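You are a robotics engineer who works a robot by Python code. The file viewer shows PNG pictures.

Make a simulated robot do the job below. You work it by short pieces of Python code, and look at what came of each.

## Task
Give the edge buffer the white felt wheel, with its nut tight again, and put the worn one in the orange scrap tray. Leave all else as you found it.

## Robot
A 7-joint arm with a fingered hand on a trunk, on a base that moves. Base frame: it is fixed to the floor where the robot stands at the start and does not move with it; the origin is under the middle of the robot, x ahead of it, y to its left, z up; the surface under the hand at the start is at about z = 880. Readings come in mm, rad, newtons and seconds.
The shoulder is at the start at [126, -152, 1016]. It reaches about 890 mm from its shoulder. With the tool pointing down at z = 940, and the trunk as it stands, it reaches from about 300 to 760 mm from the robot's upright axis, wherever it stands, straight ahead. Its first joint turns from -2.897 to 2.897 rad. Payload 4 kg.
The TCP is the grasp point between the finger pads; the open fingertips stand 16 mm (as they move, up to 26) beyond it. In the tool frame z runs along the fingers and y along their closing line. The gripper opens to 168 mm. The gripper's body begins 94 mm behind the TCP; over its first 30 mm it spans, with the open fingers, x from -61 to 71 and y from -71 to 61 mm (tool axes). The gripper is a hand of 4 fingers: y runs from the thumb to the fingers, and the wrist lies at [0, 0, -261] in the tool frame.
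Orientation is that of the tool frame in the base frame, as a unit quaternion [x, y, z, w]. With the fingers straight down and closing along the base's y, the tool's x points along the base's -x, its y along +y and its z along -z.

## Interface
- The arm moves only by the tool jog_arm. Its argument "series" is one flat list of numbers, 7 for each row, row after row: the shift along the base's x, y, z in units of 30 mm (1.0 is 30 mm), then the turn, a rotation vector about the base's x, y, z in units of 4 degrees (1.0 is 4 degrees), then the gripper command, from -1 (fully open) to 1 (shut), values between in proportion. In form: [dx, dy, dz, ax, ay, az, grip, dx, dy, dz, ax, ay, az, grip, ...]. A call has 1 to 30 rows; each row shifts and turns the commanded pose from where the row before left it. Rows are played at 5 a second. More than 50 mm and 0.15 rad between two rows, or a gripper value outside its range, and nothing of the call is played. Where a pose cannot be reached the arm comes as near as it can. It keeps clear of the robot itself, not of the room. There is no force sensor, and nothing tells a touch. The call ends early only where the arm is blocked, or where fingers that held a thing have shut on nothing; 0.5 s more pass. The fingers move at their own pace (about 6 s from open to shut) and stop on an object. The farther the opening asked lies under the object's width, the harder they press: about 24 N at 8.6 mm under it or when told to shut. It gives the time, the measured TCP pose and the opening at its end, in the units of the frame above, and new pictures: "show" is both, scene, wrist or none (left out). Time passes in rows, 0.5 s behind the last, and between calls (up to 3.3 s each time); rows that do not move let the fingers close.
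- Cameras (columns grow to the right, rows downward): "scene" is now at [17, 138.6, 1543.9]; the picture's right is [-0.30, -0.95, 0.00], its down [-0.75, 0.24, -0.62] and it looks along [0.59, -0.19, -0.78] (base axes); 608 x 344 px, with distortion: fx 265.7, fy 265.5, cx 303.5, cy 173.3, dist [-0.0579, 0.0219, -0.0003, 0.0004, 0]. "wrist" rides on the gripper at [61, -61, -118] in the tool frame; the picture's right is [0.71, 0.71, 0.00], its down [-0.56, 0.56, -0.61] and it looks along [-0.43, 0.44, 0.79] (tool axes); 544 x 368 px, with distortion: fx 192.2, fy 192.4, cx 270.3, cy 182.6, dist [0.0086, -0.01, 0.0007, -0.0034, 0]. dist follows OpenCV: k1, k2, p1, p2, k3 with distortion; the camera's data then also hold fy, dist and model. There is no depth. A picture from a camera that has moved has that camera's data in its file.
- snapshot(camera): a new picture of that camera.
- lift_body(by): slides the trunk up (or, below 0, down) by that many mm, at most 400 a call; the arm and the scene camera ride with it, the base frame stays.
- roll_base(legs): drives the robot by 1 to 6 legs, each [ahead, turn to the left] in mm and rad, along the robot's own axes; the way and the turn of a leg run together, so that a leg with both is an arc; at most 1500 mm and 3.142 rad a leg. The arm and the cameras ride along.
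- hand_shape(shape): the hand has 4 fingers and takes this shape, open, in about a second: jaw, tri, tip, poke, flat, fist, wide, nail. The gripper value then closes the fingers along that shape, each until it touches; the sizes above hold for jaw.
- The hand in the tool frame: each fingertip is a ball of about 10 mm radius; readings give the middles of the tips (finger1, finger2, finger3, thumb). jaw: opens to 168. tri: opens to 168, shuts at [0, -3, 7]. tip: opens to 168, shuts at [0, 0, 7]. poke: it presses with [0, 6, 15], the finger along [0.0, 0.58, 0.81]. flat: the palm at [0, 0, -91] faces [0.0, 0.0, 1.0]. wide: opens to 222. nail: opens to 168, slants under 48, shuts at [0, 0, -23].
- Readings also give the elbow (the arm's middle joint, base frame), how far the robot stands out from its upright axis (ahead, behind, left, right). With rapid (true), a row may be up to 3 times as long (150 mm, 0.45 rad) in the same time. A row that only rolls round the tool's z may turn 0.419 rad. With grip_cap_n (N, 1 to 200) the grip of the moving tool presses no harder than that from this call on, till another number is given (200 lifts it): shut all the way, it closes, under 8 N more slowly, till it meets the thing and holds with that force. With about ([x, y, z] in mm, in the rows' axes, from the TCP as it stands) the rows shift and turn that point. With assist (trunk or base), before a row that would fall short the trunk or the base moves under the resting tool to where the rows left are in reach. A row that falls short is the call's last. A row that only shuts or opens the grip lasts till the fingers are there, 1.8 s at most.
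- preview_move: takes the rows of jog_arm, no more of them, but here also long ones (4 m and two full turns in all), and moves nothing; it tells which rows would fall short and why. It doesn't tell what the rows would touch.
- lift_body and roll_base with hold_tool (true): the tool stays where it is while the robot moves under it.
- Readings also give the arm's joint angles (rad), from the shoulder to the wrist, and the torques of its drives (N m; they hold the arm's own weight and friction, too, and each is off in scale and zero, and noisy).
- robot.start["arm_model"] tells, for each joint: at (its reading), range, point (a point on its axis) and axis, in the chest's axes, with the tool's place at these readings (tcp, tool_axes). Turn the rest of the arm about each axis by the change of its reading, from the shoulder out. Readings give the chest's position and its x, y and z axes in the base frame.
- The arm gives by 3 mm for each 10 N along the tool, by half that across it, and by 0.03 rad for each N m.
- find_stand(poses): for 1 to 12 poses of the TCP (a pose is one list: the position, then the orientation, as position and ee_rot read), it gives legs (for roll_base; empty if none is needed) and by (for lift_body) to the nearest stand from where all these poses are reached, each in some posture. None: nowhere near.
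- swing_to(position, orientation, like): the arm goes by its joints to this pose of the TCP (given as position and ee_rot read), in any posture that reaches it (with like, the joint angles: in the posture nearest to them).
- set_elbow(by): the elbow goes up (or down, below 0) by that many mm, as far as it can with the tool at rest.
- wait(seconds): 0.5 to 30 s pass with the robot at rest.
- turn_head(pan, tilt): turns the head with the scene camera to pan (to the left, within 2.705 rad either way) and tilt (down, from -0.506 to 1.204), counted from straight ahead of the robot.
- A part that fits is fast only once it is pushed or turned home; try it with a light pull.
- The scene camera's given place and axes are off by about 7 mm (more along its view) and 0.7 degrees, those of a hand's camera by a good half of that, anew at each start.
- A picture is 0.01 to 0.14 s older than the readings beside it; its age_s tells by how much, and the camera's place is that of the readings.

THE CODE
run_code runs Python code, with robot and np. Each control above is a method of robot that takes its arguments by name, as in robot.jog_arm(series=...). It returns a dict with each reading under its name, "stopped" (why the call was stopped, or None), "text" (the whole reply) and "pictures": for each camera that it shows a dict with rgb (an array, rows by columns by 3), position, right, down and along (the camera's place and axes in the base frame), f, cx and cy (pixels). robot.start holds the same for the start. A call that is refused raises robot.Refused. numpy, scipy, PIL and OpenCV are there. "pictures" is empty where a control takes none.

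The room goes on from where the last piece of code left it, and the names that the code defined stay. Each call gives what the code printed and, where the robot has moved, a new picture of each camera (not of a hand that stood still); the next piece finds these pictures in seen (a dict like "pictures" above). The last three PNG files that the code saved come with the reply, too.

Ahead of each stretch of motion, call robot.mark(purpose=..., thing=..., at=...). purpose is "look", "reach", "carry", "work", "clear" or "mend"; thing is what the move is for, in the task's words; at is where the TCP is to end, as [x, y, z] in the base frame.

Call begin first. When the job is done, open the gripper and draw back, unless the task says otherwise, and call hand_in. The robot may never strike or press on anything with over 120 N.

Request:
begin()

```text
The code runs in /workdir/runs/start0.
t: 0.0
position: [409.5, -152.2, 1136.1]
ee_rot: [-0.001, 1.0, 0.0, 0.0]
grip_width: 168.1
shape: jaw
fingertips: [[92.0, -0.2, 7.4], [0.2, 92.8, 6.9], [-93.2, 0.5, 6.9], [0.3, -93.6, 7.2]]
joint angles: [1.159, -1.03, -0.122, 1.695, -0.499, 1.569, -1.201]
joint torques: [-0.39, -0.11, -5.23, -5.23, 0.05, 0.03, -0.05]
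elbow: [129.6, -150.3, 1359.8]
trunk travel left (down, up): [-579.0, 11.0]
robot x, y, heading: [-0.3, 1.1, -0.001]
stands out: [515.0, 261.0, 267.0, 267.0]
chest position: [-0.7, -0.4, 1095.5]
chest axes: [[1.0, 0.0, 0.0], [0.0, 1.0, 0.0], [0.0, 0.0, 1.0]]
head pan, tilt: [-0.307, 0.897]
at 0 s; pictures: scene, wrist
```

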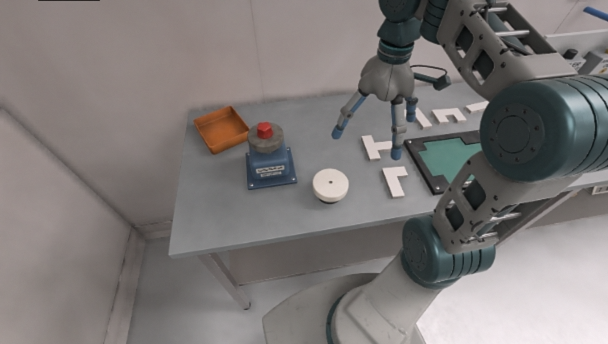

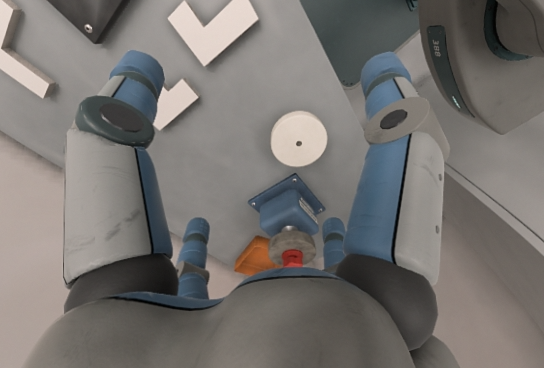

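```python
from PIL import Image
import cv2
print(robot.start.keys())
print(robot.start['text'])
print(robot.start['arm_model'])
for k,p in robot.start['pictures'].items():
    print(k,{a:b for a,b in p.items() if a!='rgb'})
def crop(p,box,s,name):
    im=Image.fromarray(p['rgb']).crop(box)
    im=im.resize((im.width*s,im.height*s),Image.LANCZOS); im.save(name)
S0=robot.start['pictures']['scene']; W0=robot.start['pictures']['wrist']
crop(S0,(180,90,370,220),6,'a.png')
crop(W0,(220,100,350,290),5,'b.png')
```

```text
dict_keys(['stopped', 'text', 't', 'position', 'ee_rot', 'grip_width', 'shape', 'fingertips', 'joint angles', 'joint torques', 'elbow', 'trunk travel left (down, up)', 'robot x, y, heading', 'stands out', 'chest position', 'chest axes', 'head pan, tilt', 'pictures', 'arm_model'])
t: 0.0
position: [409.5, -152.2, 1136.1]
ee_rot: [-0.001, 1.0, 0.0, 0.0]
grip_width: 168.1
shape: jaw
fingertips: [[92.0, -0.2, 7.4], [0.2, 92.8, 6.9], [-93.2, 0.5, 6.9], [0.3, -93.6, 7.2]]
joint angles: [1.159, -1.03, -0.122, 1.695, -0.499, 1.569, -1.201]
joint torques: [-0.39, -0.11, -5.23, -5.23, 0.05, 0.03, -0.05]
elbow: [129.6, -150.3, 1359.8]
trunk travel left (down, up): [-579.0, 11.0]
robot x, y, heading: [-0.3, 1.1, -0.001]
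stands out: [515.0, 261.0, 267.0, 267.0]
chest position: [-0.7, -0.4, 1095.5]
chest axes: [[1.0, 0.0, 0.0], [0.0, 1.0, 0.0], [0.0, 0.0, 1.0]]
head pan, tilt: [-0.307, 0.897]
{'at': [1.15872, -1.02957, -0.1227, 1.69489, -0.49847, 1.5694, -1.20148], 'range': [[-2.86234, 2.86234], [-2.35619, 2.35619], [-1.46608, 2.05949], [0.03491, 2.56563], [-1.46608, 1.46608], [-2.00713, 2.00713], [-3.00197, 3.00197]], 'point': [[60.0, 0.0, -159.7], [126.5, -152.1, -79.7], [126.5, -152.1, 0.1], [130.0, -152.5, 264.8], [339.8, -179.8, 300.4], [409.7, -152.7, 300.4], [409.7, -152.7, 230.4]], 'axis': [[0.0, 0.0, -1.0], [0.0, 0.0, -1.0], [0.1288, 0.9917, 0.0], [0.1288, 0.9917, 0.0], [-0.0013, 0.0001, -1.0], [-0.361, 0.9326, 0.0006], [-0.0001, 0.0006, -1.0]], 'slides': [False, False, False, False, False, False, False], 'tcp': [409.7, -152.6, 39.6], 'tool_axes': [[-1.0, 0.0, 0.0001], [0.0, 1.0, 0.0006], [-0.0001, 0.0006, -1.0]]}
scene {'position': array([  17. ,  138.6, 1543.9]), 'right': array([-0.3018, -0.9534,  0.    ]), 'down': array([-0.7454,  0.236 , -0.6234]), 'along': array([ 0.5944, -0.1881, -0.7819]), 'f': 265.7, 'cx': 303.5, 'cy': 173.3, 'fy': 265.5, 'dist': array([-0.0579,  0.0219, -0.0003,  0.0004,  0.    ]), 'model': 'radial', 'age_s': 0.028}
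wrist {'position': array([ 347.6, -213. , 1252.4]), 'right': array([-7.070e-01,  7.072e-01,  5.000e-04]), 'down': array([0.5578, 0.5571, 0.6152]), 'along': array([ 0.4348,  0.4353, -0.7883]), 'f': 192.2, 'cx': 270.3, 'cy': 182.6, 'fy': 192.4, 'dist': array([ 0.0086, -0.01  ,  0.0007, -0.0034,  0.    ]), 'model': 'radial', 'age_s': 0.046}
at 0 s; pictures: a.png, b.png
```

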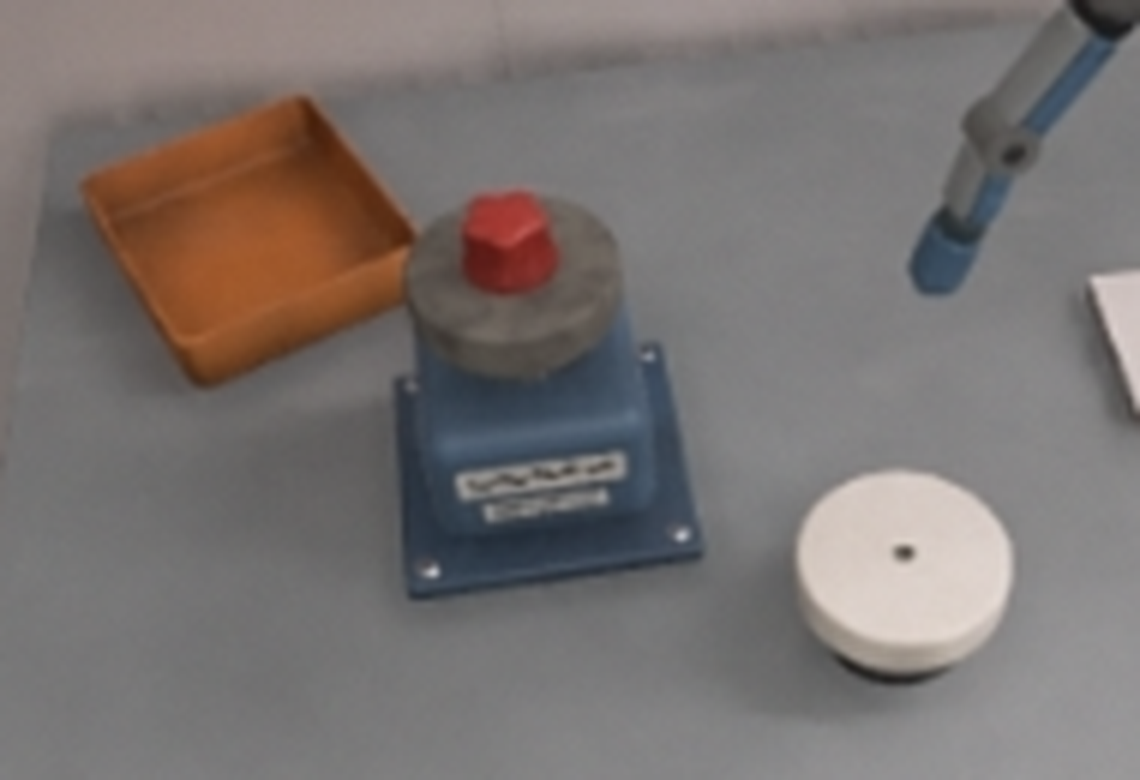

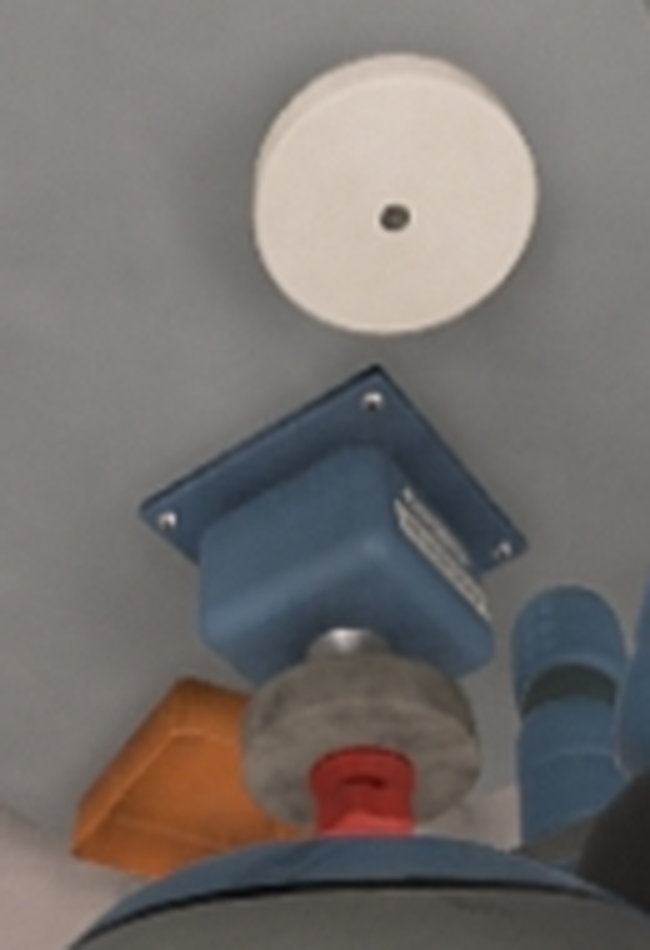

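```python
from scipy.spatial.transform import Rotation as Rot
np.set_printoptions(precision=2,suppress=True,linewidth=150)
def KD(p): return np.array([[p['f'],0,p['cx']],[0,p['fy'],p['cy']],[0,0,1.]]),np.array(p['dist'],float)
def Rc(p): 
    M=np.array([p['right'],p['down'],p['along']]).T
    u,s,vt=np.linalg.svd(M); return u@vt
def ray(p,uv):
    K,D=KD(p); n=cv2.undistortPoints(np.array([[uv]],float),K,D)[0,0]
    d=Rc(p)@np.array([n[0],n[1],1]); return np.array(p['position'],float),d/np.linalg.norm(d)
def onz(p,uv,z):
    o,d=ray(p,uv); return o+d*(z-o[2])/d[2]
def proj(p,P):
    K,D=KD(p); P=np.atleast_2d(np.array(P,float)); c=(P-p['position'])@Rc(p)
    return cv2.projectPoints(c,np.zeros(3),np.zeros(3),K,D)[0][:,0]
def tri(*obs):
    A=np.zeros((3,3));b=np.zeros(3);rs=[]
    for p,uv in obs:
        o,d=ray(p,uv);M=np.eye(3)-np.outer(d,d);A+=M;b+=M@o;rs.append((o,M))
    X=np.linalg.solve(A,b); return X,[round(float(np.linalg.norm(M@(X-o))),1) for o,M in rs]
def c2(box,s,uv): return (box[0]+(uv[0]+.5)/s-.5,box[1]+(uv[1]+.5)/s-.5)
a=lambda *uv:c2((180,90),6,uv); b=lambda *uv:c2((220,100),5,uv)
print('hole',tri((S0,a(904,552)),(W0,b(395,217))))
print('screw FR',tri((S0,a(681,534)),(W0,b(373,401))))
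print('screw FL',tri((S0,a(428,569)),(W0,b(502,550))))
print('screw BR',tri((S0,a(648,354)),(W0,b(167,520))))
print('corner FR',tri((S0,a(703,551)),(W0,b(377,368))))
print('tray corner',tri((S0,a(303,97)),(W0,b(73,855))))
for uv in [(83,186),(303,97),(420,235),(185,348)]: print(onz(S0,a(*uv),915))
print(onz(S0,a(203,386),880))
for z in (1000,1020,1040,1060): print(z,onz(S0,a(506,217),z),onz(S0,a(407,270),z),onz(S0,a(620,255),z))
print(onz(S0,a(797,560),920),onz(S0,a(1013,560),920))
# fingertips
r=robot.start; R=Rot.from_quat(r['ee_rot']).as_matrix()
for t in r['fingertips']: print(proj(S0,np.array(r['position'])+R@t),proj(W0,np.array(r['position'])+R@t))
Image.fromarray(S0['rgb']).resize((1824,1032),Image.LANCZOS).save('a.png')
crop(S0,(235,110,305,195),12,'b.png')
```

```text
hole (array([421.15, -69.04, 943.52]), [0.9, 0.9])
screw FR (array([500.38,  18.99, 893.89]), [0.5, 0.5])
screw FL (array([518.99, 147.15, 890.7 ]), [1.3, 1.3])
screw BR (array([625.82,   1.61, 895.7 ]), [1.4, 1.4])
corner FR (array([489.81,  10.  , 888.05]), [1.3, 1.3])
tray corner (array([891.54, 155.8 , 916.96]), [1.1, 1.1])
[850.82 295.9  915.  ]
[896.19 155.75 915.  ]
[743.06 107.38 915.  ]
[691.77 248.03 915.  ]
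[695.45 246.92 880.  ]
1000 [ 644.93   67.14 1000.  ] [ 621.38  122.36 1000.  ] [ 599.62   18.84 1000.  ]
1020 [ 621.84   69.77 1020.  ] [ 599.16  122.95 1020.  ] [ 578.2    23.24 1020.  ]
1040 [ 598.75   72.39 1040.  ] [ 576.93  123.55 1040.  ] [ 556.77   27.64 1040.  ]
1060 [ 575.66   75.02 1060.  ] [ 554.71  124.15 1060.  ] [ 535.35   32.05 1060.  ]
[449.16 -25.48 920.  ] [ 417.33 -125.82  920.  ]
[[391.98 157.28]] [[380.53  80.09]]
[[334.93 137.42]] [[335.71 227.06]]
[[354.98 105.26]] [[203.39 228.02]]
[[407.1  121.35]] [[152.29  77.57]]
at 0 s; pictures: a.png, b.png
```

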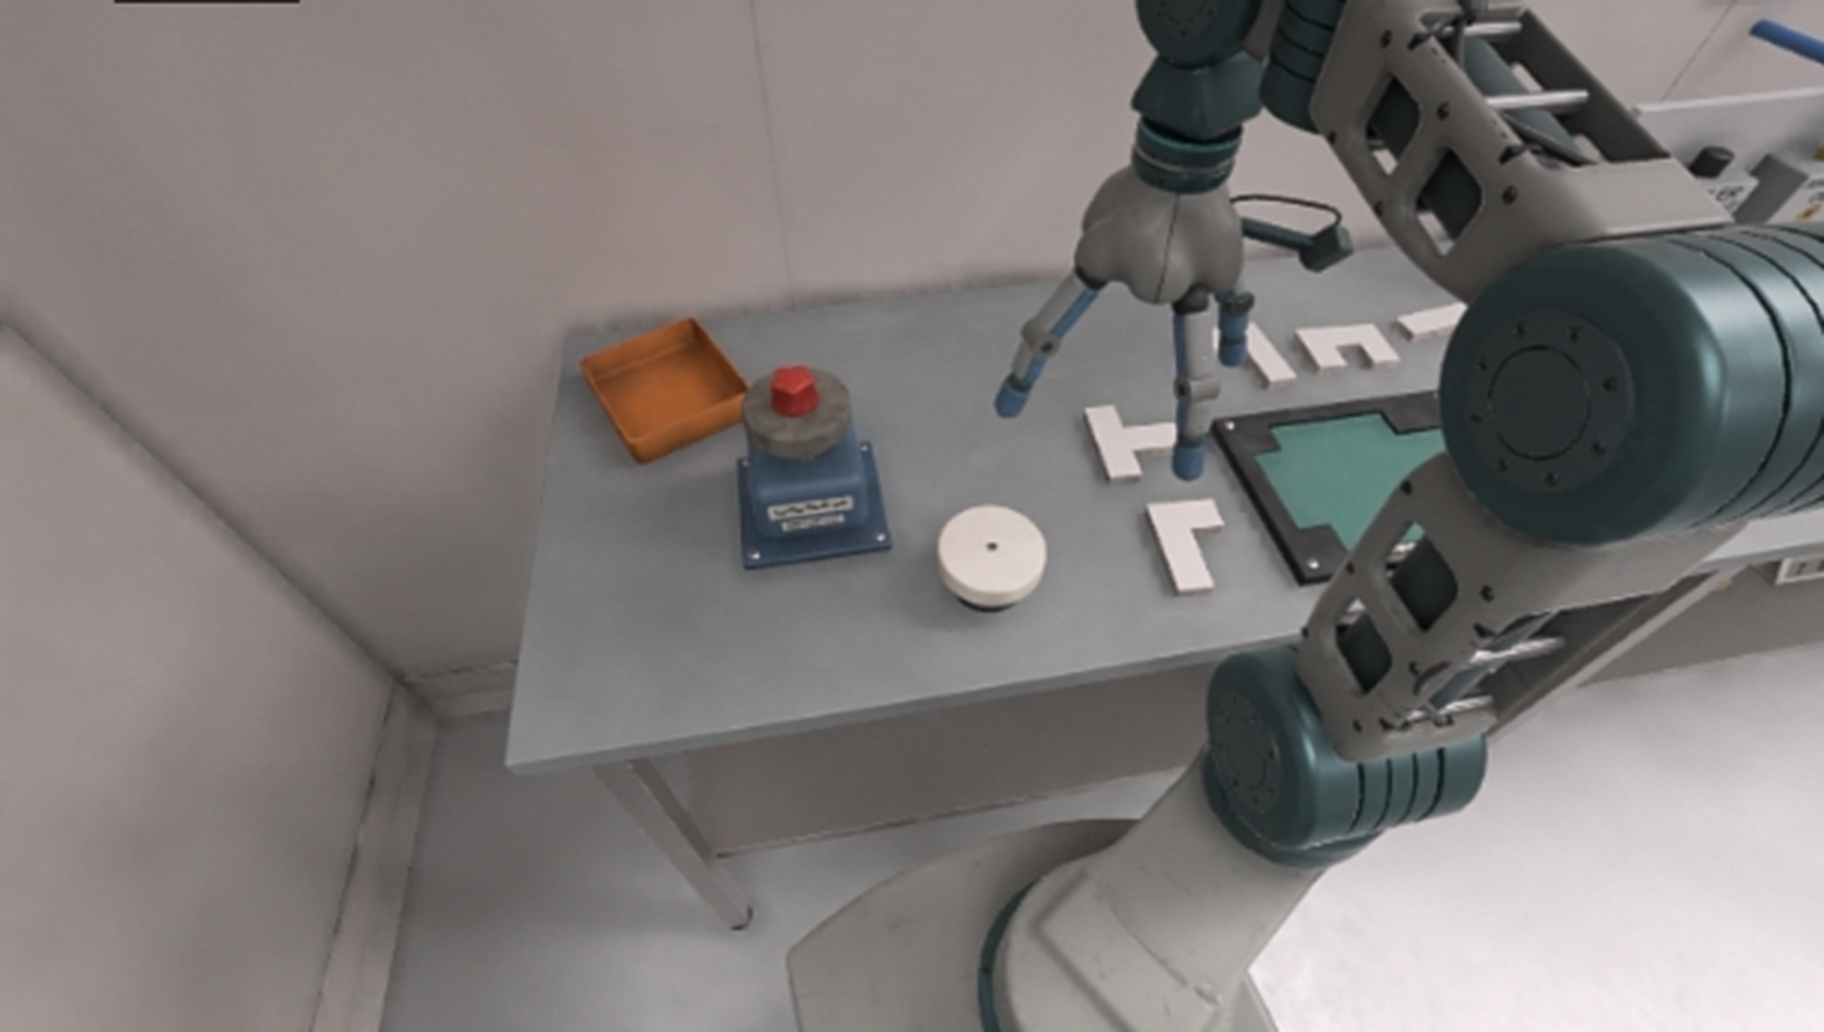

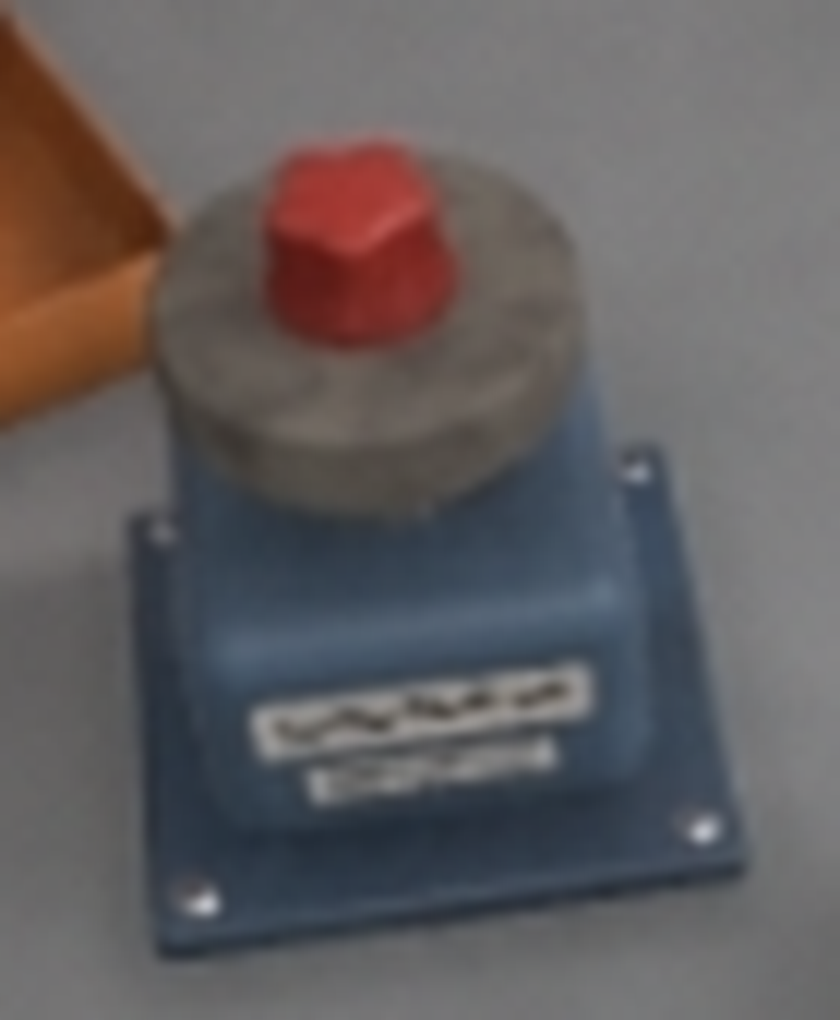

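```python
for uv in [(507,765),(1200,640),(566,328),(1050,285)]: print(onz(S0,(uv[0]/3,uv[1]/3),880))
print('leg foot',onz(S0,(742/3,925/3),0))
for z in (150,200,250,300): print(z,'shelf',onz(S0,(720/3,855/3),z),onz(S0,(1200/3,765/3),z),'base',onz(S0,(1050/3,820/3),z),onz(S0,(790/3,955/3),z))
qd=[0,1,0,0]
print(robot.find_stand(poses=[[572,74,1045]+qd,[572,74,1130]+qd,[421,-69,935]+qd,[795,200,915]+qd,[795,200,1000]+qd])['text'])
print(robot.find_stand(poses=[[572,74,1045]+qd,[572,74,1130]+qd,[421,-69,935]+qd])['text'])
help(robot.jog_arm)
print([m for m in dir(robot) if not m.startswith('_')])
```

```text
[367.64 395.29 880.  ]
[ 297.54 -241.04  880.  ]
[974.95 319.95 880.  ]
[ 865.01 -335.22  880.  ]
leg foot [399.67 332.89   0.  ]
150 shelf [482.19 329.48 150.  ] [ 375.68 -525.43  150.  ] base [ 369.13 -226.23  150.  ] [296.63 249.61 150.  ]
200 shelf [465.5  322.63 200.  ] [ 362.81 -501.61  200.  ] base [ 356.5  -213.14  200.  ] [286.6  245.63 200.  ]
250 shelf [448.82 315.78 250.  ] [ 349.95 -477.79  250.  ] base [ 343.87 -200.06  250.  ] [276.57 241.65 250.  ]
300 shelf [432.13 308.94 300.  ] [ 337.08 -453.98  300.  ] base [ 331.24 -186.97  300.  ] [266.54 237.67 300.  ]
legs: [[0.0, 1.107], [167.7, 0.0], [0.0, -0.583]]
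by: 0.0
legs: [[0.0, 0.785], [106.1, 0.0], [0.0, -0.524]]
by: 0.0
Help on function call in module __main__:

call(**given)

['Refused', 'start']
at 0 s; pictures: scene, wrist
```

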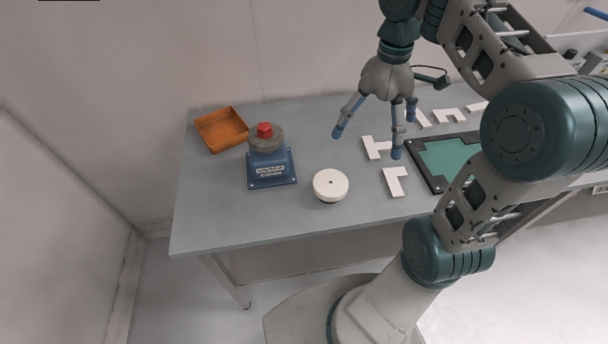

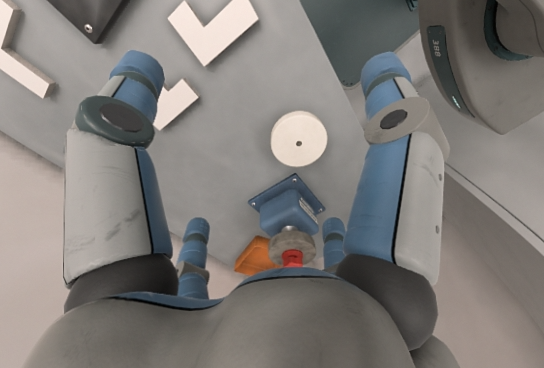

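```python
AM=robot.start['arm_model']
def fk(q):
    R=np.eye(3);t=np.zeros(3);pts=[]
    for i in range(7):
        ax=np.array(AM['axis'][i]);ax/=np.linalg.norm(ax);p=np.array(AM['point'][i])
        pts.append(R@p+t)
        Ri=Rot.from_rotvec(ax*(q[i]-AM['at'][i])).as_matrix()
        t=R@(p-Ri@p)+t;R=R@Ri
    return R@np.array(AM['tcp'])+t,R@np.array(AM['tool_axes']).T,pts
P0=np.array(robot.start['position'])
for T in ([572,74,1136],[572,74,1100],[572,74,1045],[421,-69,935],[795,200,930],[740,190,930]):
    d=(np.array(T)-P0)/30
    print(T,robot.preview_move(series=list(d)+[0,0,0,-1])['text'])
```

```text
[572, 74, 1136] every row is in reach
fingertips at the last pose, as now bent (base frame): [[479.0, 74.0, 1128.0], [572.0, 167.0, 1128.0], [665.0, 74.0, 1128.0], [572.0, -19.0, 1128.0]]
[572, 74, 1100] every row is in reach
fingertips at the last pose, as now bent (base frame): [[479.0, 74.0, 1092.0], [572.0, 167.0, 1092.0], [665.0, 74.0, 1092.0], [572.0, -19.0, 1092.0]]
[572, 74, 1045] every row is in reach
fingertips at the last pose, as now bent (base frame): [[479.0, 74.0, 1037.0], [572.0, 167.0, 1037.0], [665.0, 74.0, 1037.0], [572.0, -19.0, 1037.0]]
[421, -69, 935] every row is in reach
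fingertips at the last pose, as now bent (base frame): [[328.0, -69.0, 927.0], [421.0, 24.0, 927.0], [514.0, -69.0, 927.0], [421.0, -162.0, 927.0]]
[795, 200, 930] would fall short: row 1 (row 1: the arm can't take that pose from this posture; short by 67.0 mm and 0.0 rad; no clear posture reaches the last pose from here; it does with the base 100.0 mm ahead and 0.0 to the left; it does with the tool turned by [0.192, -0.192, 0.0] rad about the base axes; with assist the robot looks for a place from which the rows are in reach)
fingertips at the last pose, as now bent (base frame): [[702.0, 200.0, 922.0], [795.0, 293.0, 922.0], [888.0, 200.0, 922.0], [795.0, 107.0, 922.0]]
[740, 190, 930] every row is in reach
fingertips at the last pose, as now bent (base frame): [[647.0, 190.0, 922.0], [740.0, 283.0, 922.0], [833.0, 190.0, 922.0], [740.0, 97.0, 922.0]]
at 0 s; pictures: scene, wrist
```

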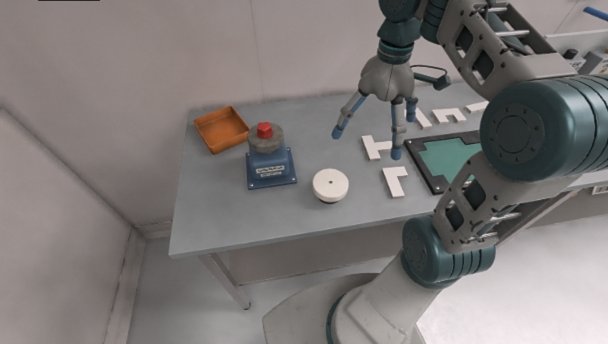

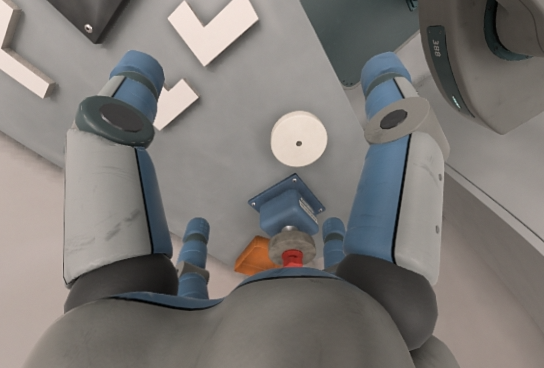

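```python
for z in (860,900,930):
    print(z,[onz(S0,(u/3,v/3),z) for u,v in [(790,955),(880,870),(960,835),(1050,820)]])
print('wrist base',[onz(W0,uv,300) for uv in [(350,87),(360,84),(420,35)]])
print('wrist platform',[onz(W0,uv,900) for uv in [(420,30),(440,90),(480,125),(505,133)]])
print('wrist table edge',[onz(W0,uv,880) for uv in [(303,0),(345,85),(360,120)]])
Image.fromarray(W0['rgb']).resize((1632,1104),Image.LANCZOS).save('a.png')
```

```text
860 [array([154.2 , 193.07, 860.  ]), array([194.43, 108.72, 860.  ]), array([201.34,  36.71, 860.  ]), array([189.77, -40.4 , 860.  ])]
900 [array([146.17, 189.88, 900.  ]), array([184.05, 110.47, 900.  ]), array([190.56,  42.67, 900.  ]), array([179.66, -29.93, 900.  ])]
930 [array([140.16, 187.49, 930.  ]), array([176.27, 111.78, 930.  ]), array([182.47,  47.14, 930.  ]), array([172.08, -22.08, 930.  ])]
wrist base [array([227.82, 180.83, 300.  ]), array([189.22, 201.76, 300.  ]), array([-72.38, 210.34, 300.  ])]
wrist platform [array([189.94, -62.36, 900.  ]), array([195.71,  45.31, 900.  ]), array([159.39, 166.99, 900.  ]), array([125.38, 222.49, 900.  ])]
wrist table edge [array([ 288.11, -205.57,  880.  ]), array([305.34, -68.1 , 880.  ]), array([318.03,   7.33, 880.  ])]
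at 0 s; pictures: a.png
```

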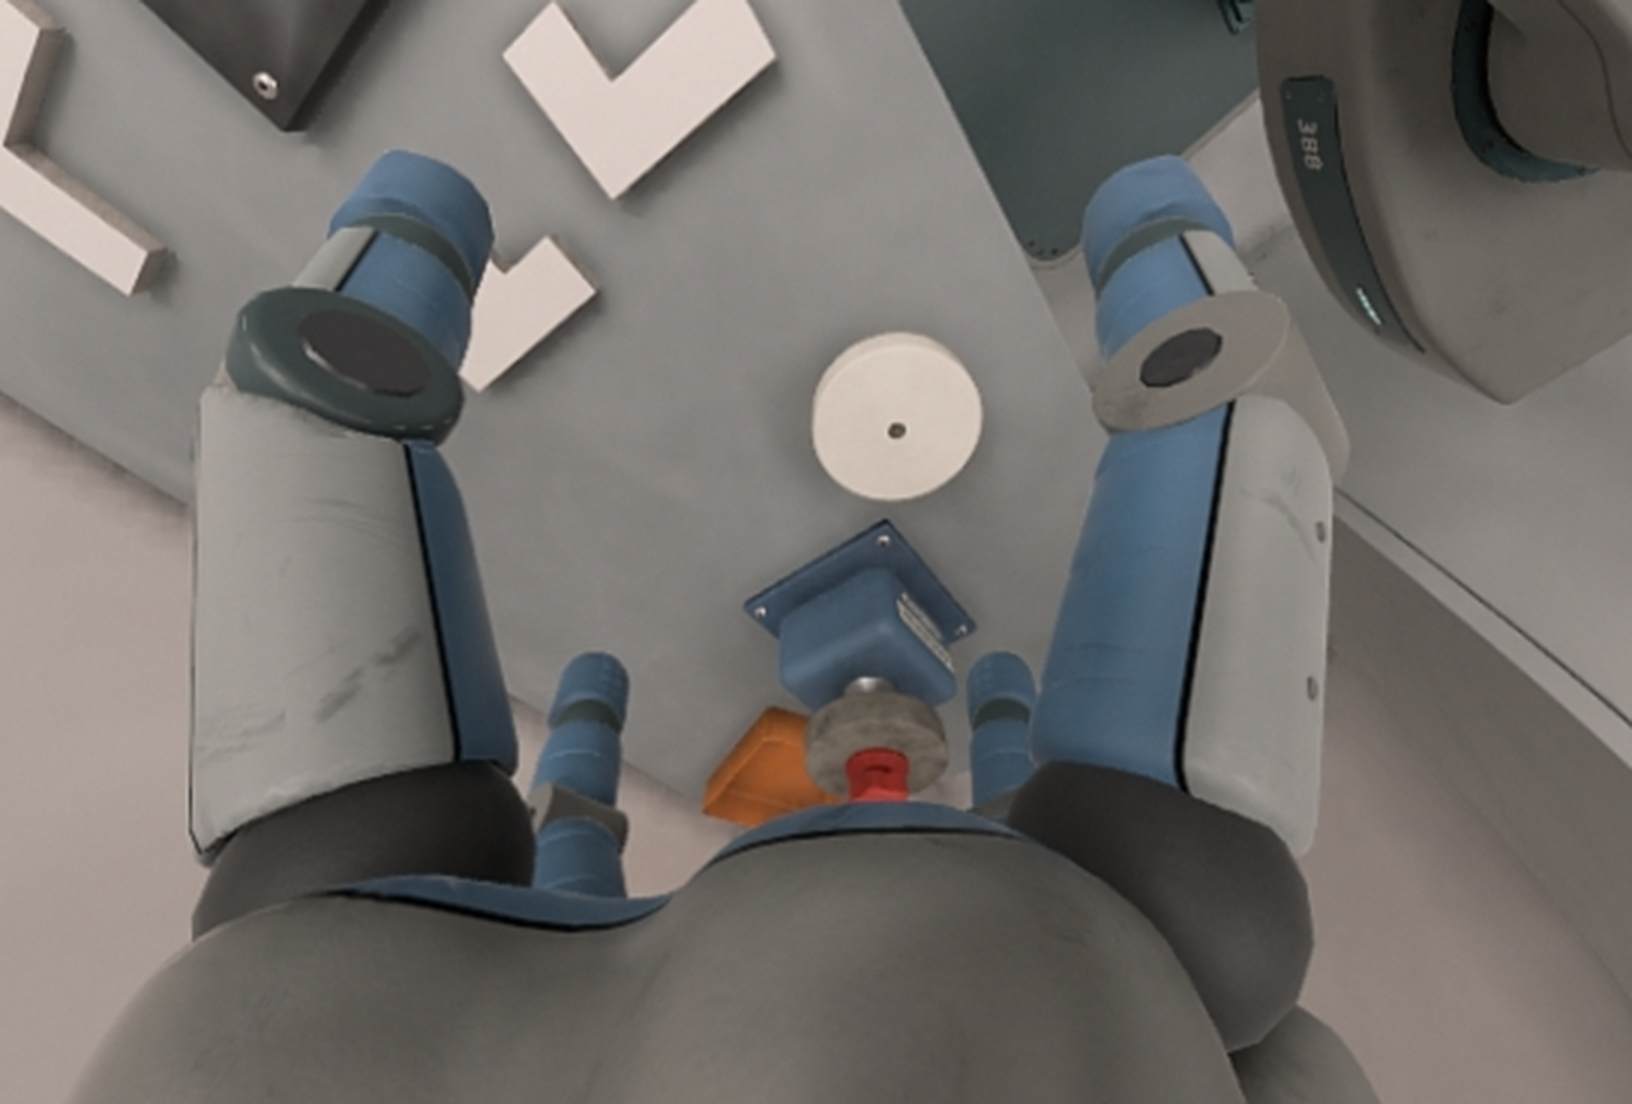

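```python
robot.mark(purpose="reach",thing="the edge buffer's nut",at=[485,-152,1136])
r=robot.roll_base(legs=[[75,0]])
print(r['text'])
last=r
```

```text
t: 1.1
position: [484.5, -153.1, 1135.8]
ee_rot: [-0.001, 1.0, 0.0, 0.0]
grip_width: 168.1
shape: jaw
fingertips: [[92.0, -0.2, 7.4], [0.2, 92.8, 6.9], [-93.2, 0.5, 6.9], [0.3, -93.6, 7.2]]
joint angles: [1.159, -1.03, -0.122, 1.695, -0.499, 1.571, -1.201]
joint torques: [-0.32, -0.37, -4.95, -4.85, 0.0, -0.11, -0.02]
elbow: [205.6, -151.8, 1358.4]
trunk travel left (down, up): [-579.0, 11.0]
robot x, y, heading: [73.6, 3.7, 0.001]
stands out: [513.0, 261.0, 267.0, 267.0]
chest position: [75.1, -0.4, 1096.0]
chest axes: [[1.0, 0.0, 0.001], [0.0, 1.0, 0.0], [-0.001, 0.0, 1.0]]
head pan, tilt: [-0.307, 0.897]
at 1 s; pictures: scene, wrist
```

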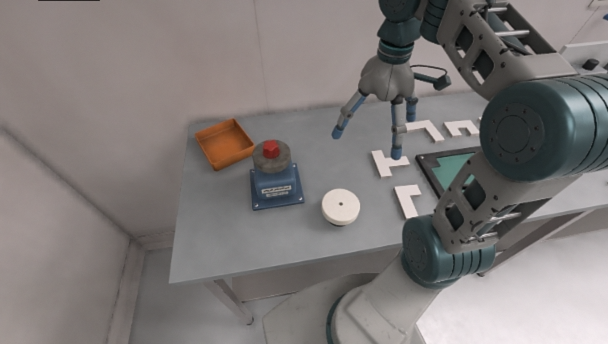

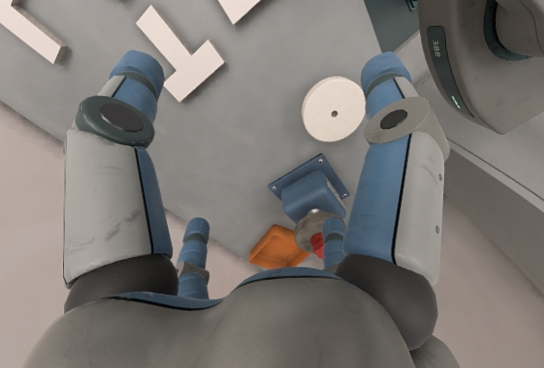

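```python
S1=seen['scene'];W1=seen['wrist']
print(S1['position'],W1['position'])
crop(S1,(240,130,310,215),12,'a.png')
crop(W1,(240,65,380,285),5,'b.png')
crop(S1,(185,105,375,235),6,'c.png')
```

```text
[  90.7  138.7 1543.9] [ 421.7 -213.  1253.3]
at 1 s; pictures: a.png, b.png, c.png
```

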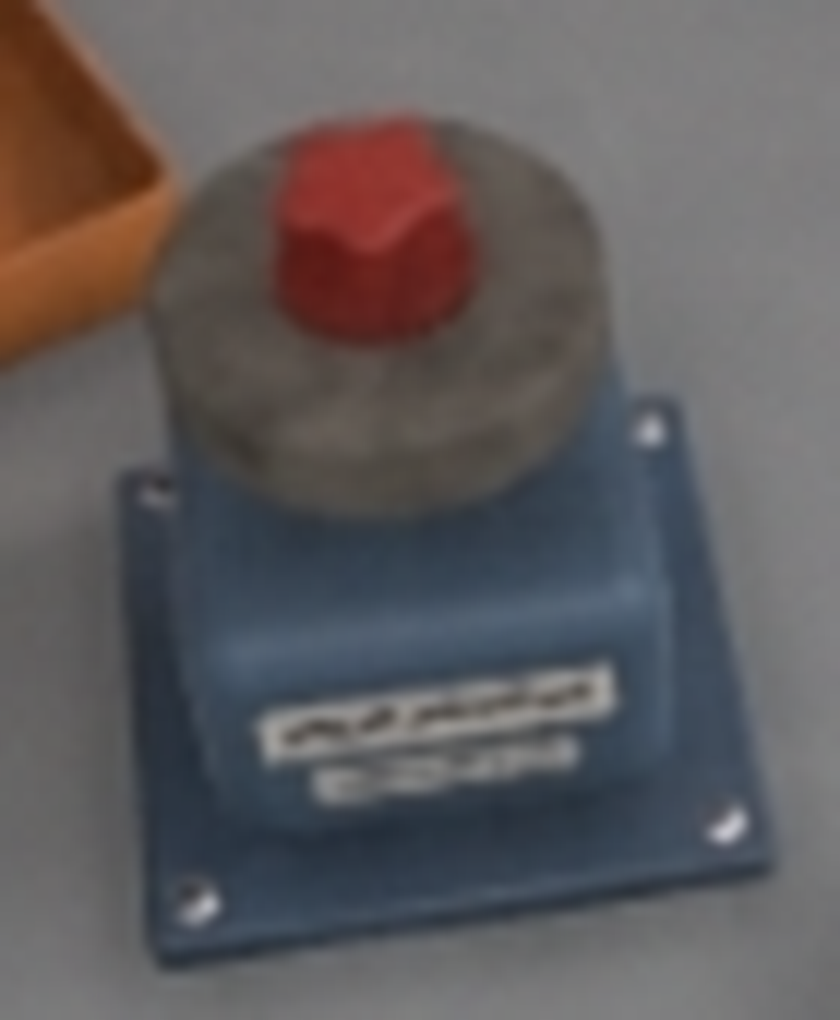

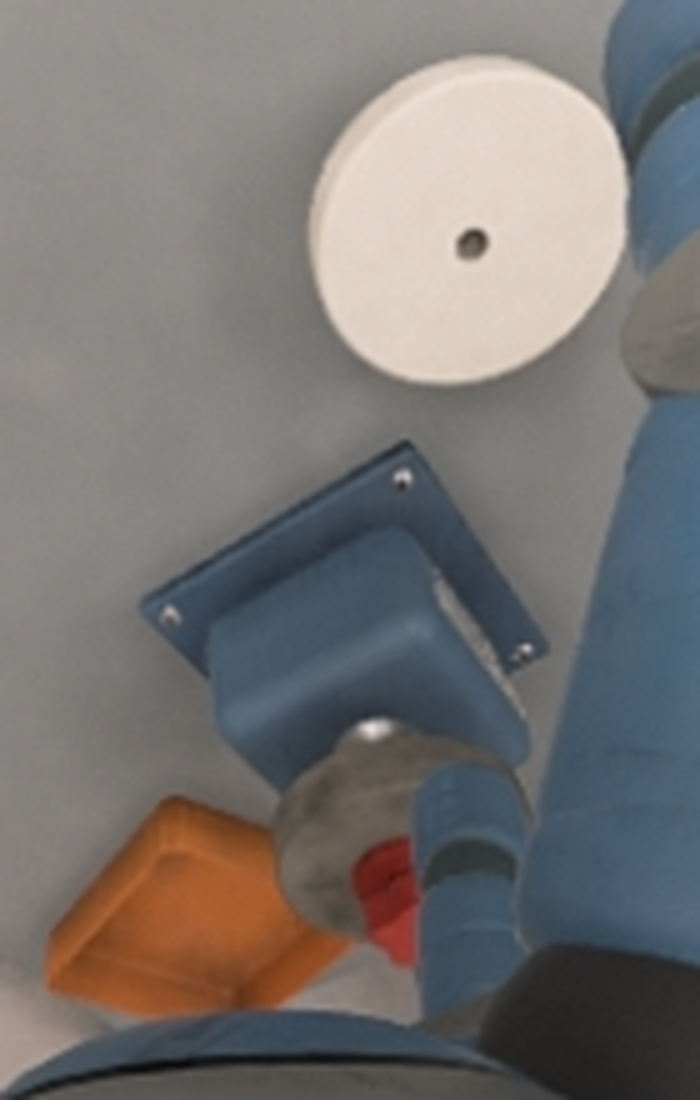

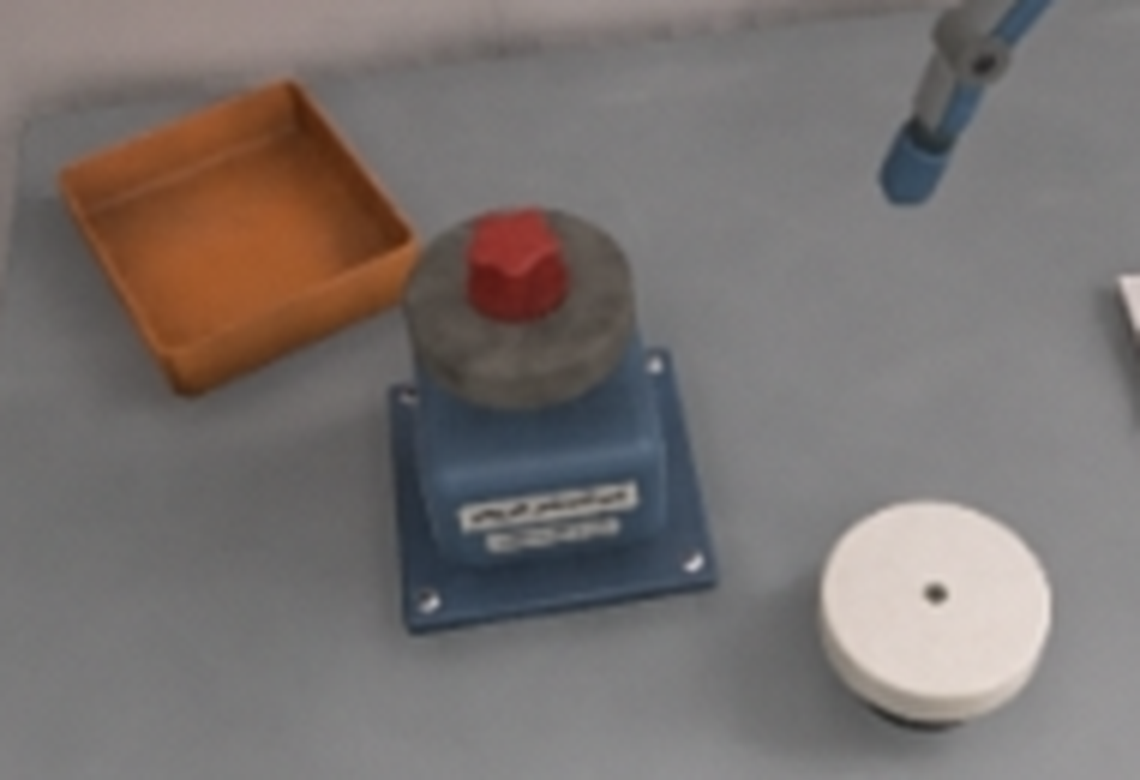

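```python
R0=np.diag([-1.,1,-1])
cmd={'p':np.array([484.6,-152.6,1135.7]),'yaw':0.0,'w':168.}
LOG=[]
def g_of(w): return float(np.clip(1-w/84.,-1,1))
def yaw_of(r):
    M=Rot.from_quat(r['ee_rot']).as_matrix()@R0.T
    y=np.degrees(np.arctan2(M[1,0],M[0,0])); y+=360*round((cmd['yaw']-y)/360)
    return y,np.degrees(M[:2,2])
def rep(r):
    y,t=yaw_of(r)
    print('t',r['t'],'stop',r['stopped'],'pos',r['position'],'cmd',cmd['p'],'yaw %.1f / %.1f'%(y,cmd['yaw']),'tilt',t,'w',r['grip_width'])
    print('  q',r['joint angles'],'tau',r['joint torques']); print('  tips',r['fingertips'],'trunk',r['trunk travel left (down, up)'])
def prof(n):
    if n<=3: return np.ones(n)/n
    v=np.ones(n); v[0]=v[-1]=0.45
    if n>=8: v[1]=v[-2]=0.85
    return v/v.sum()
def seg(p0,y0,p1,y1,w,v=30,wr=7.5,n=None,w0=None):
    d=np.array(p1,float)-p0; dy=y1-y0
    if n is None:
        n=1
        while prof(n).max()*np.linalg.norm(d)>v or prof(n).max()*abs(dy)>wr: n+=1
    f=prof(n); ws=[w]*n if w0 is None else w0+(w-w0)*np.cumsum(f)
    return [list(d*k/30)+[0,0,dy*k/4,g_of(ww)] for k,ww in zip(f,ws)]
def play(rows,show='both',**kw):
    global last
    r=robot.jog_arm(series=[float(x) for row in rows for x in row],**({'show':show} if show else {}),**kw)
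    A=np.array(rows); cmd['p']=cmd['p']+A[:,:3].sum(0)*30; cmd['yaw']+=A[:,5].sum()*4; cmd['w']=84*(1-A[-1,6])
    last=r; LOG.append((dict(cmd),r)); rep(r)
    if r['stopped']: print(r['text'])
    return r
def go(p=None,yaw=None,w=None,v=30,wr=7.5,n=None,show='both',**kw):
    p=cmd['p'] if p is None else p; yaw=cmd['yaw'] if yaw is None else yaw; w=cmd['w'] if w is None else w
    return play(seg(cmd['p'],cmd['yaw'],p,yaw,w,v,wr,n),show,**kw)
rows=seg(cmd['p'],0,[565,55,1130],-125,90,wr=8.4)
print(len(rows),robot.preview_move(series=[float(x) for row in rows for x in row])['text'])
robot.mark(purpose="reach",thing="the edge buffer's nut",at=[572,74,1050])
r=play(rows)
```

```text
17 every row is in reach
fingertips at the last pose, as now bent (base frame): [[619.0, 131.0, 1122.0], [642.0, 1.0, 1122.0], [512.0, -21.0, 1122.0], [490.0, 108.0, 1122.0]]
t 4.9 stop None pos [565.2, 56.2, 1129.5] cmd [ 565.   55. 1130.] yaw -125.0 / -125.0 tilt [-0.05 -0.15] w 89.4
  q [0.665, -1.272, 0.105, 1.461, 0.604, 1.576, 0.618] tau [-0.46, 0.18, -7.31, -5.01, -0.04, -0.07, 0.01]
  tips [[54.2, 0.3, 5.8], [0.2, 53.3, 6.1], [-53.3, 0.2, 5.9], [-0.5, -53.9, 6.6]] trunk [-579.0, 11.0]
at 5 s; pictures: scene, wrist
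```

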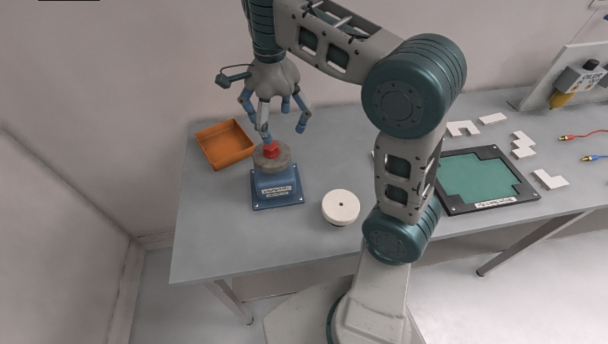

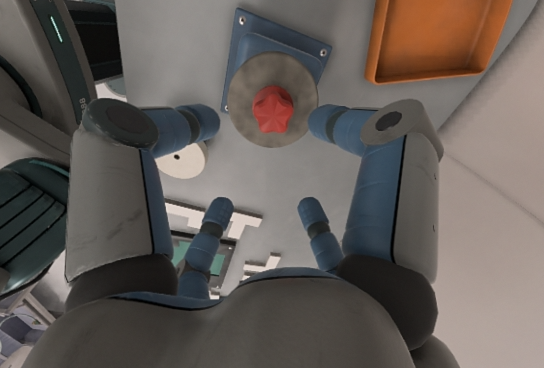

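```python
S2=seen['scene'];W2=seen['wrist']
print(W2['position'],r['pictures']['wrist']['position'])
crop(W2,(210,0,345,160),7,'a.png')
crop(W2,(355,0,525,100),6,'b.png')
crop(S2,(210,60,330,215),6,'c.png')
```

```text
[ 550.9  140.8 1249. ] [ 550.9  140.8 1249. ]
at 5 s; pictures: a.png, b.png, c.png
```

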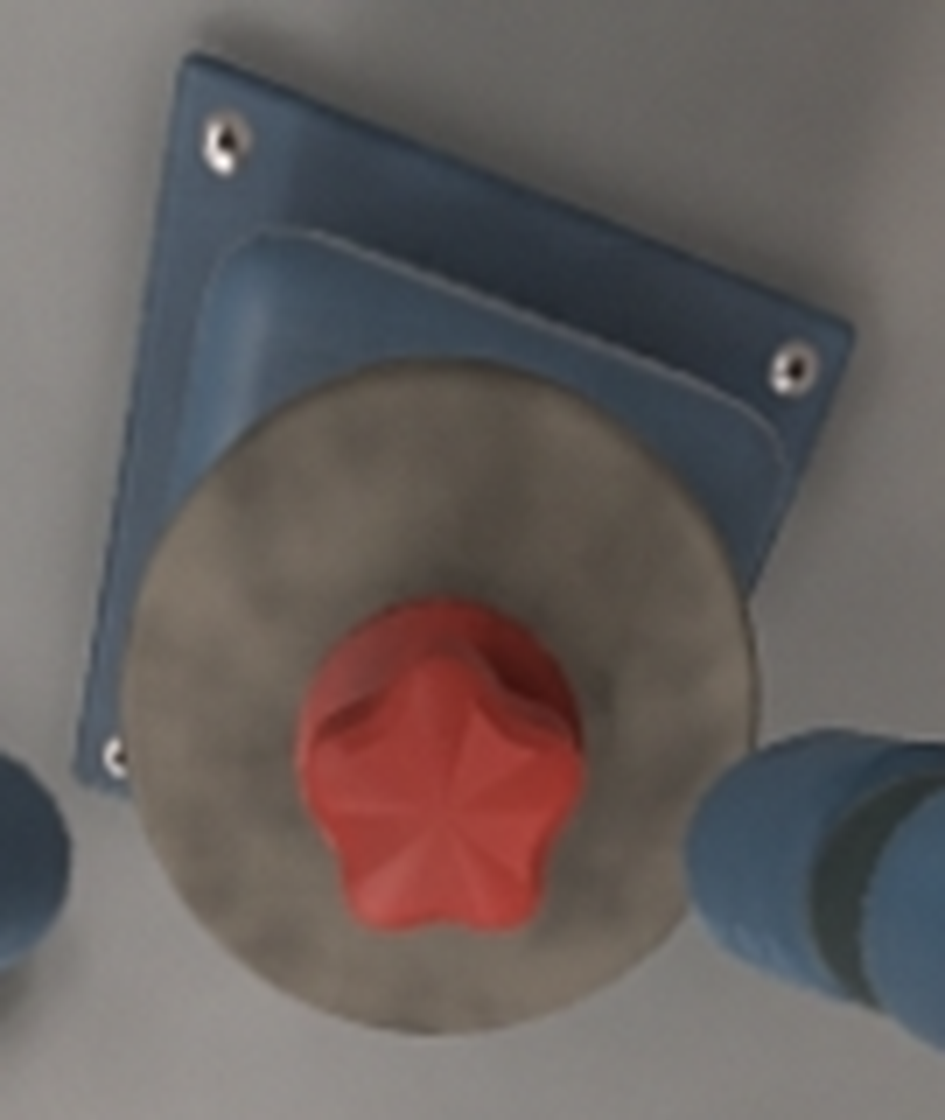

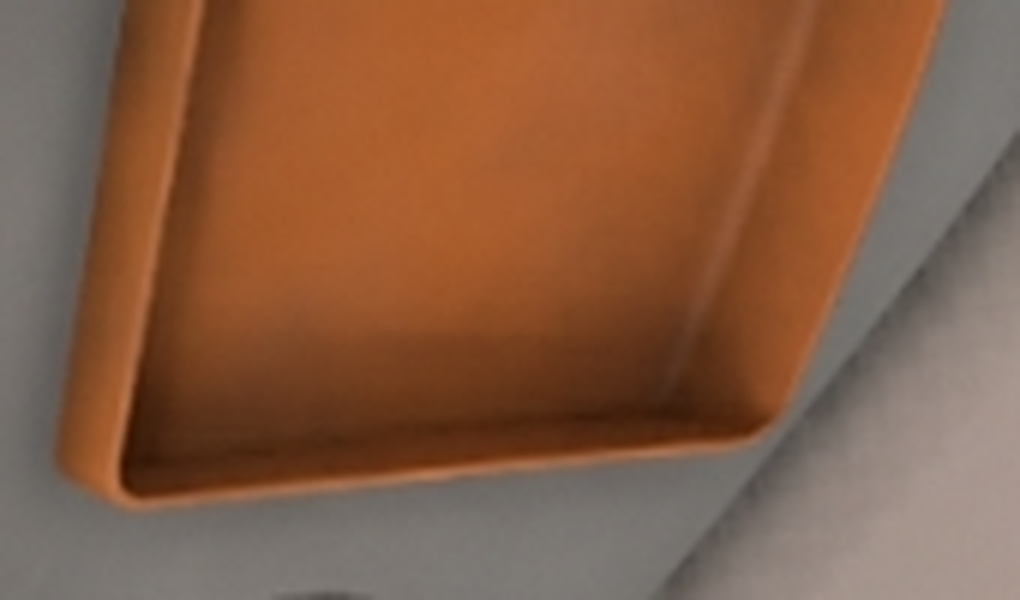

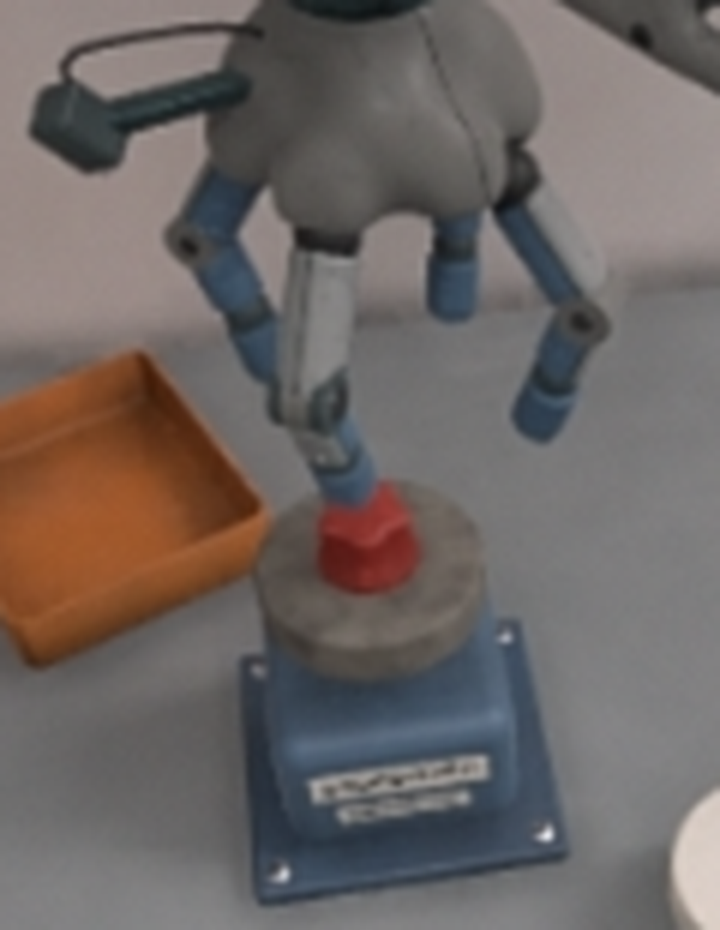

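```python
a1=lambda *uv:c2((240,130),12,uv); b1=lambda *uv:c2((240,65),5,uv); c1=lambda *uv:c2((185,105),6,uv)
a2=lambda *uv:c2((210,0),7,uv); b2=lambda *uv:c2((355,0),6,uv)
a0=lambda *uv:c2((235,110),12,uv)
OBS={
'hole':[(S0,a(904,552)),(W0,b(395,217)),(S1,c1(935,593)),(W1,b1(472,243)),(W2,(176.3,156.3))],
'FR':[(S0,a0(700,828)),(W0,b(373,401)),(S1,a1(724,820)),(W1,b1(402,480)),(W2,a2(122,757))],
'FL':[(S0,a0(197,898)),(W0,b(502,550)),(S1,a1(195,900)),(W1,b1(523,654)),(W2,a2(227,143))],
'BR':[(S0,a0(633,467)),(W0,b(167,520)),(S1,a1(648,428)),(W1,b1(169,616))],
'BL':[(S0,a0(160,528)),(S1,a1(155,490)),(W2,a2(795,368))],
'nut':[(S0,a0(352,192)),(S1,a1(367,178)),(W2,a2(441,812))],
'trayNR':[(S0,a(420,235)),(S1,c1(416,239)),(W2,b2(116,503))],
'trayFR':[(S0,a(303,97)),(S1,c1(292,81)),(W2,b2(772,436)),(W0,b(73,855)),(W1,b1(47,985))],
}
for k,o in OBS.items():
    w=[x for x in o if x[0]['f']<200]
    print(k,tri(*o),tri(*w) if len(w)>1 else '')
for z in (1055,1065): print(onz(W2,a2(441,812),z))
for z in (1030,): 
    print([onz(W2,a2(*uv),z) for uv in [(122,700),(760,700),(440,357),(440,1035),(298,740),(582,740),(440,597)]])
```

```text
hole (array([419.29, -67.5 , 943.84]), [2.3, 2.3, 1.2, 2.4, 7.2]) (array([418.41, -66.62, 940.78]), [3.1, 2.9, 6.0])
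FR (array([498.45,  20.22, 895.36]), [1.4, 2.4, 1.7, 2.4, 6.4]) (array([497.81,  20.65, 893.14]), [2.8, 2.8, 5.6])
FL (array([515.53, 146.52, 894.57]), [1.9, 3.3, 1.6, 2.5, 6.1]) (array([514.73, 146.23, 893.3 ]), [2.9, 3.0, 5.7])
BR (array([626.64,   2.31, 894.48]), [2.2, 1.3, 0.4, 1.0]) (array([626.97,   3.09, 892.02]), [0.0, 0.0])
BL (array([631.04, 133.26, 911.08]), [0.6, 0.5, 0.1]) 
nut (array([ 564.22,   78.03, 1069.96]), [1.8, 1.9, 3.7]) 
trayNR (array([707.63, 109.64, 944.52]), [1.2, 1.1, 1.6]) 
trayFR (array([887.1 , 154.62, 917.86]), [3.1, 2.2, 4.4, 1.1, 1.4]) (array([885.78, 154.23, 916.73]), [2.8, 2.3, 0.5])
[ 564.49   76.92 1055.  ]
[ 563.79   80.21 1065.  ]
[array([ 514.85,   76.98, 1030.  ]), array([ 611.74,   94.24, 1030.  ]), array([ 555.37,  128.57, 1030.  ]), array([ 573.2 ,   29.27, 1030.  ]), array([ 542.17,   75.82, 1030.  ]), array([ 586.06,   83.63, 1030.  ]), array([ 560.5 ,   99.75, 1030.  ])]
at 5 s; pictures: none, as the robot has not moved
```

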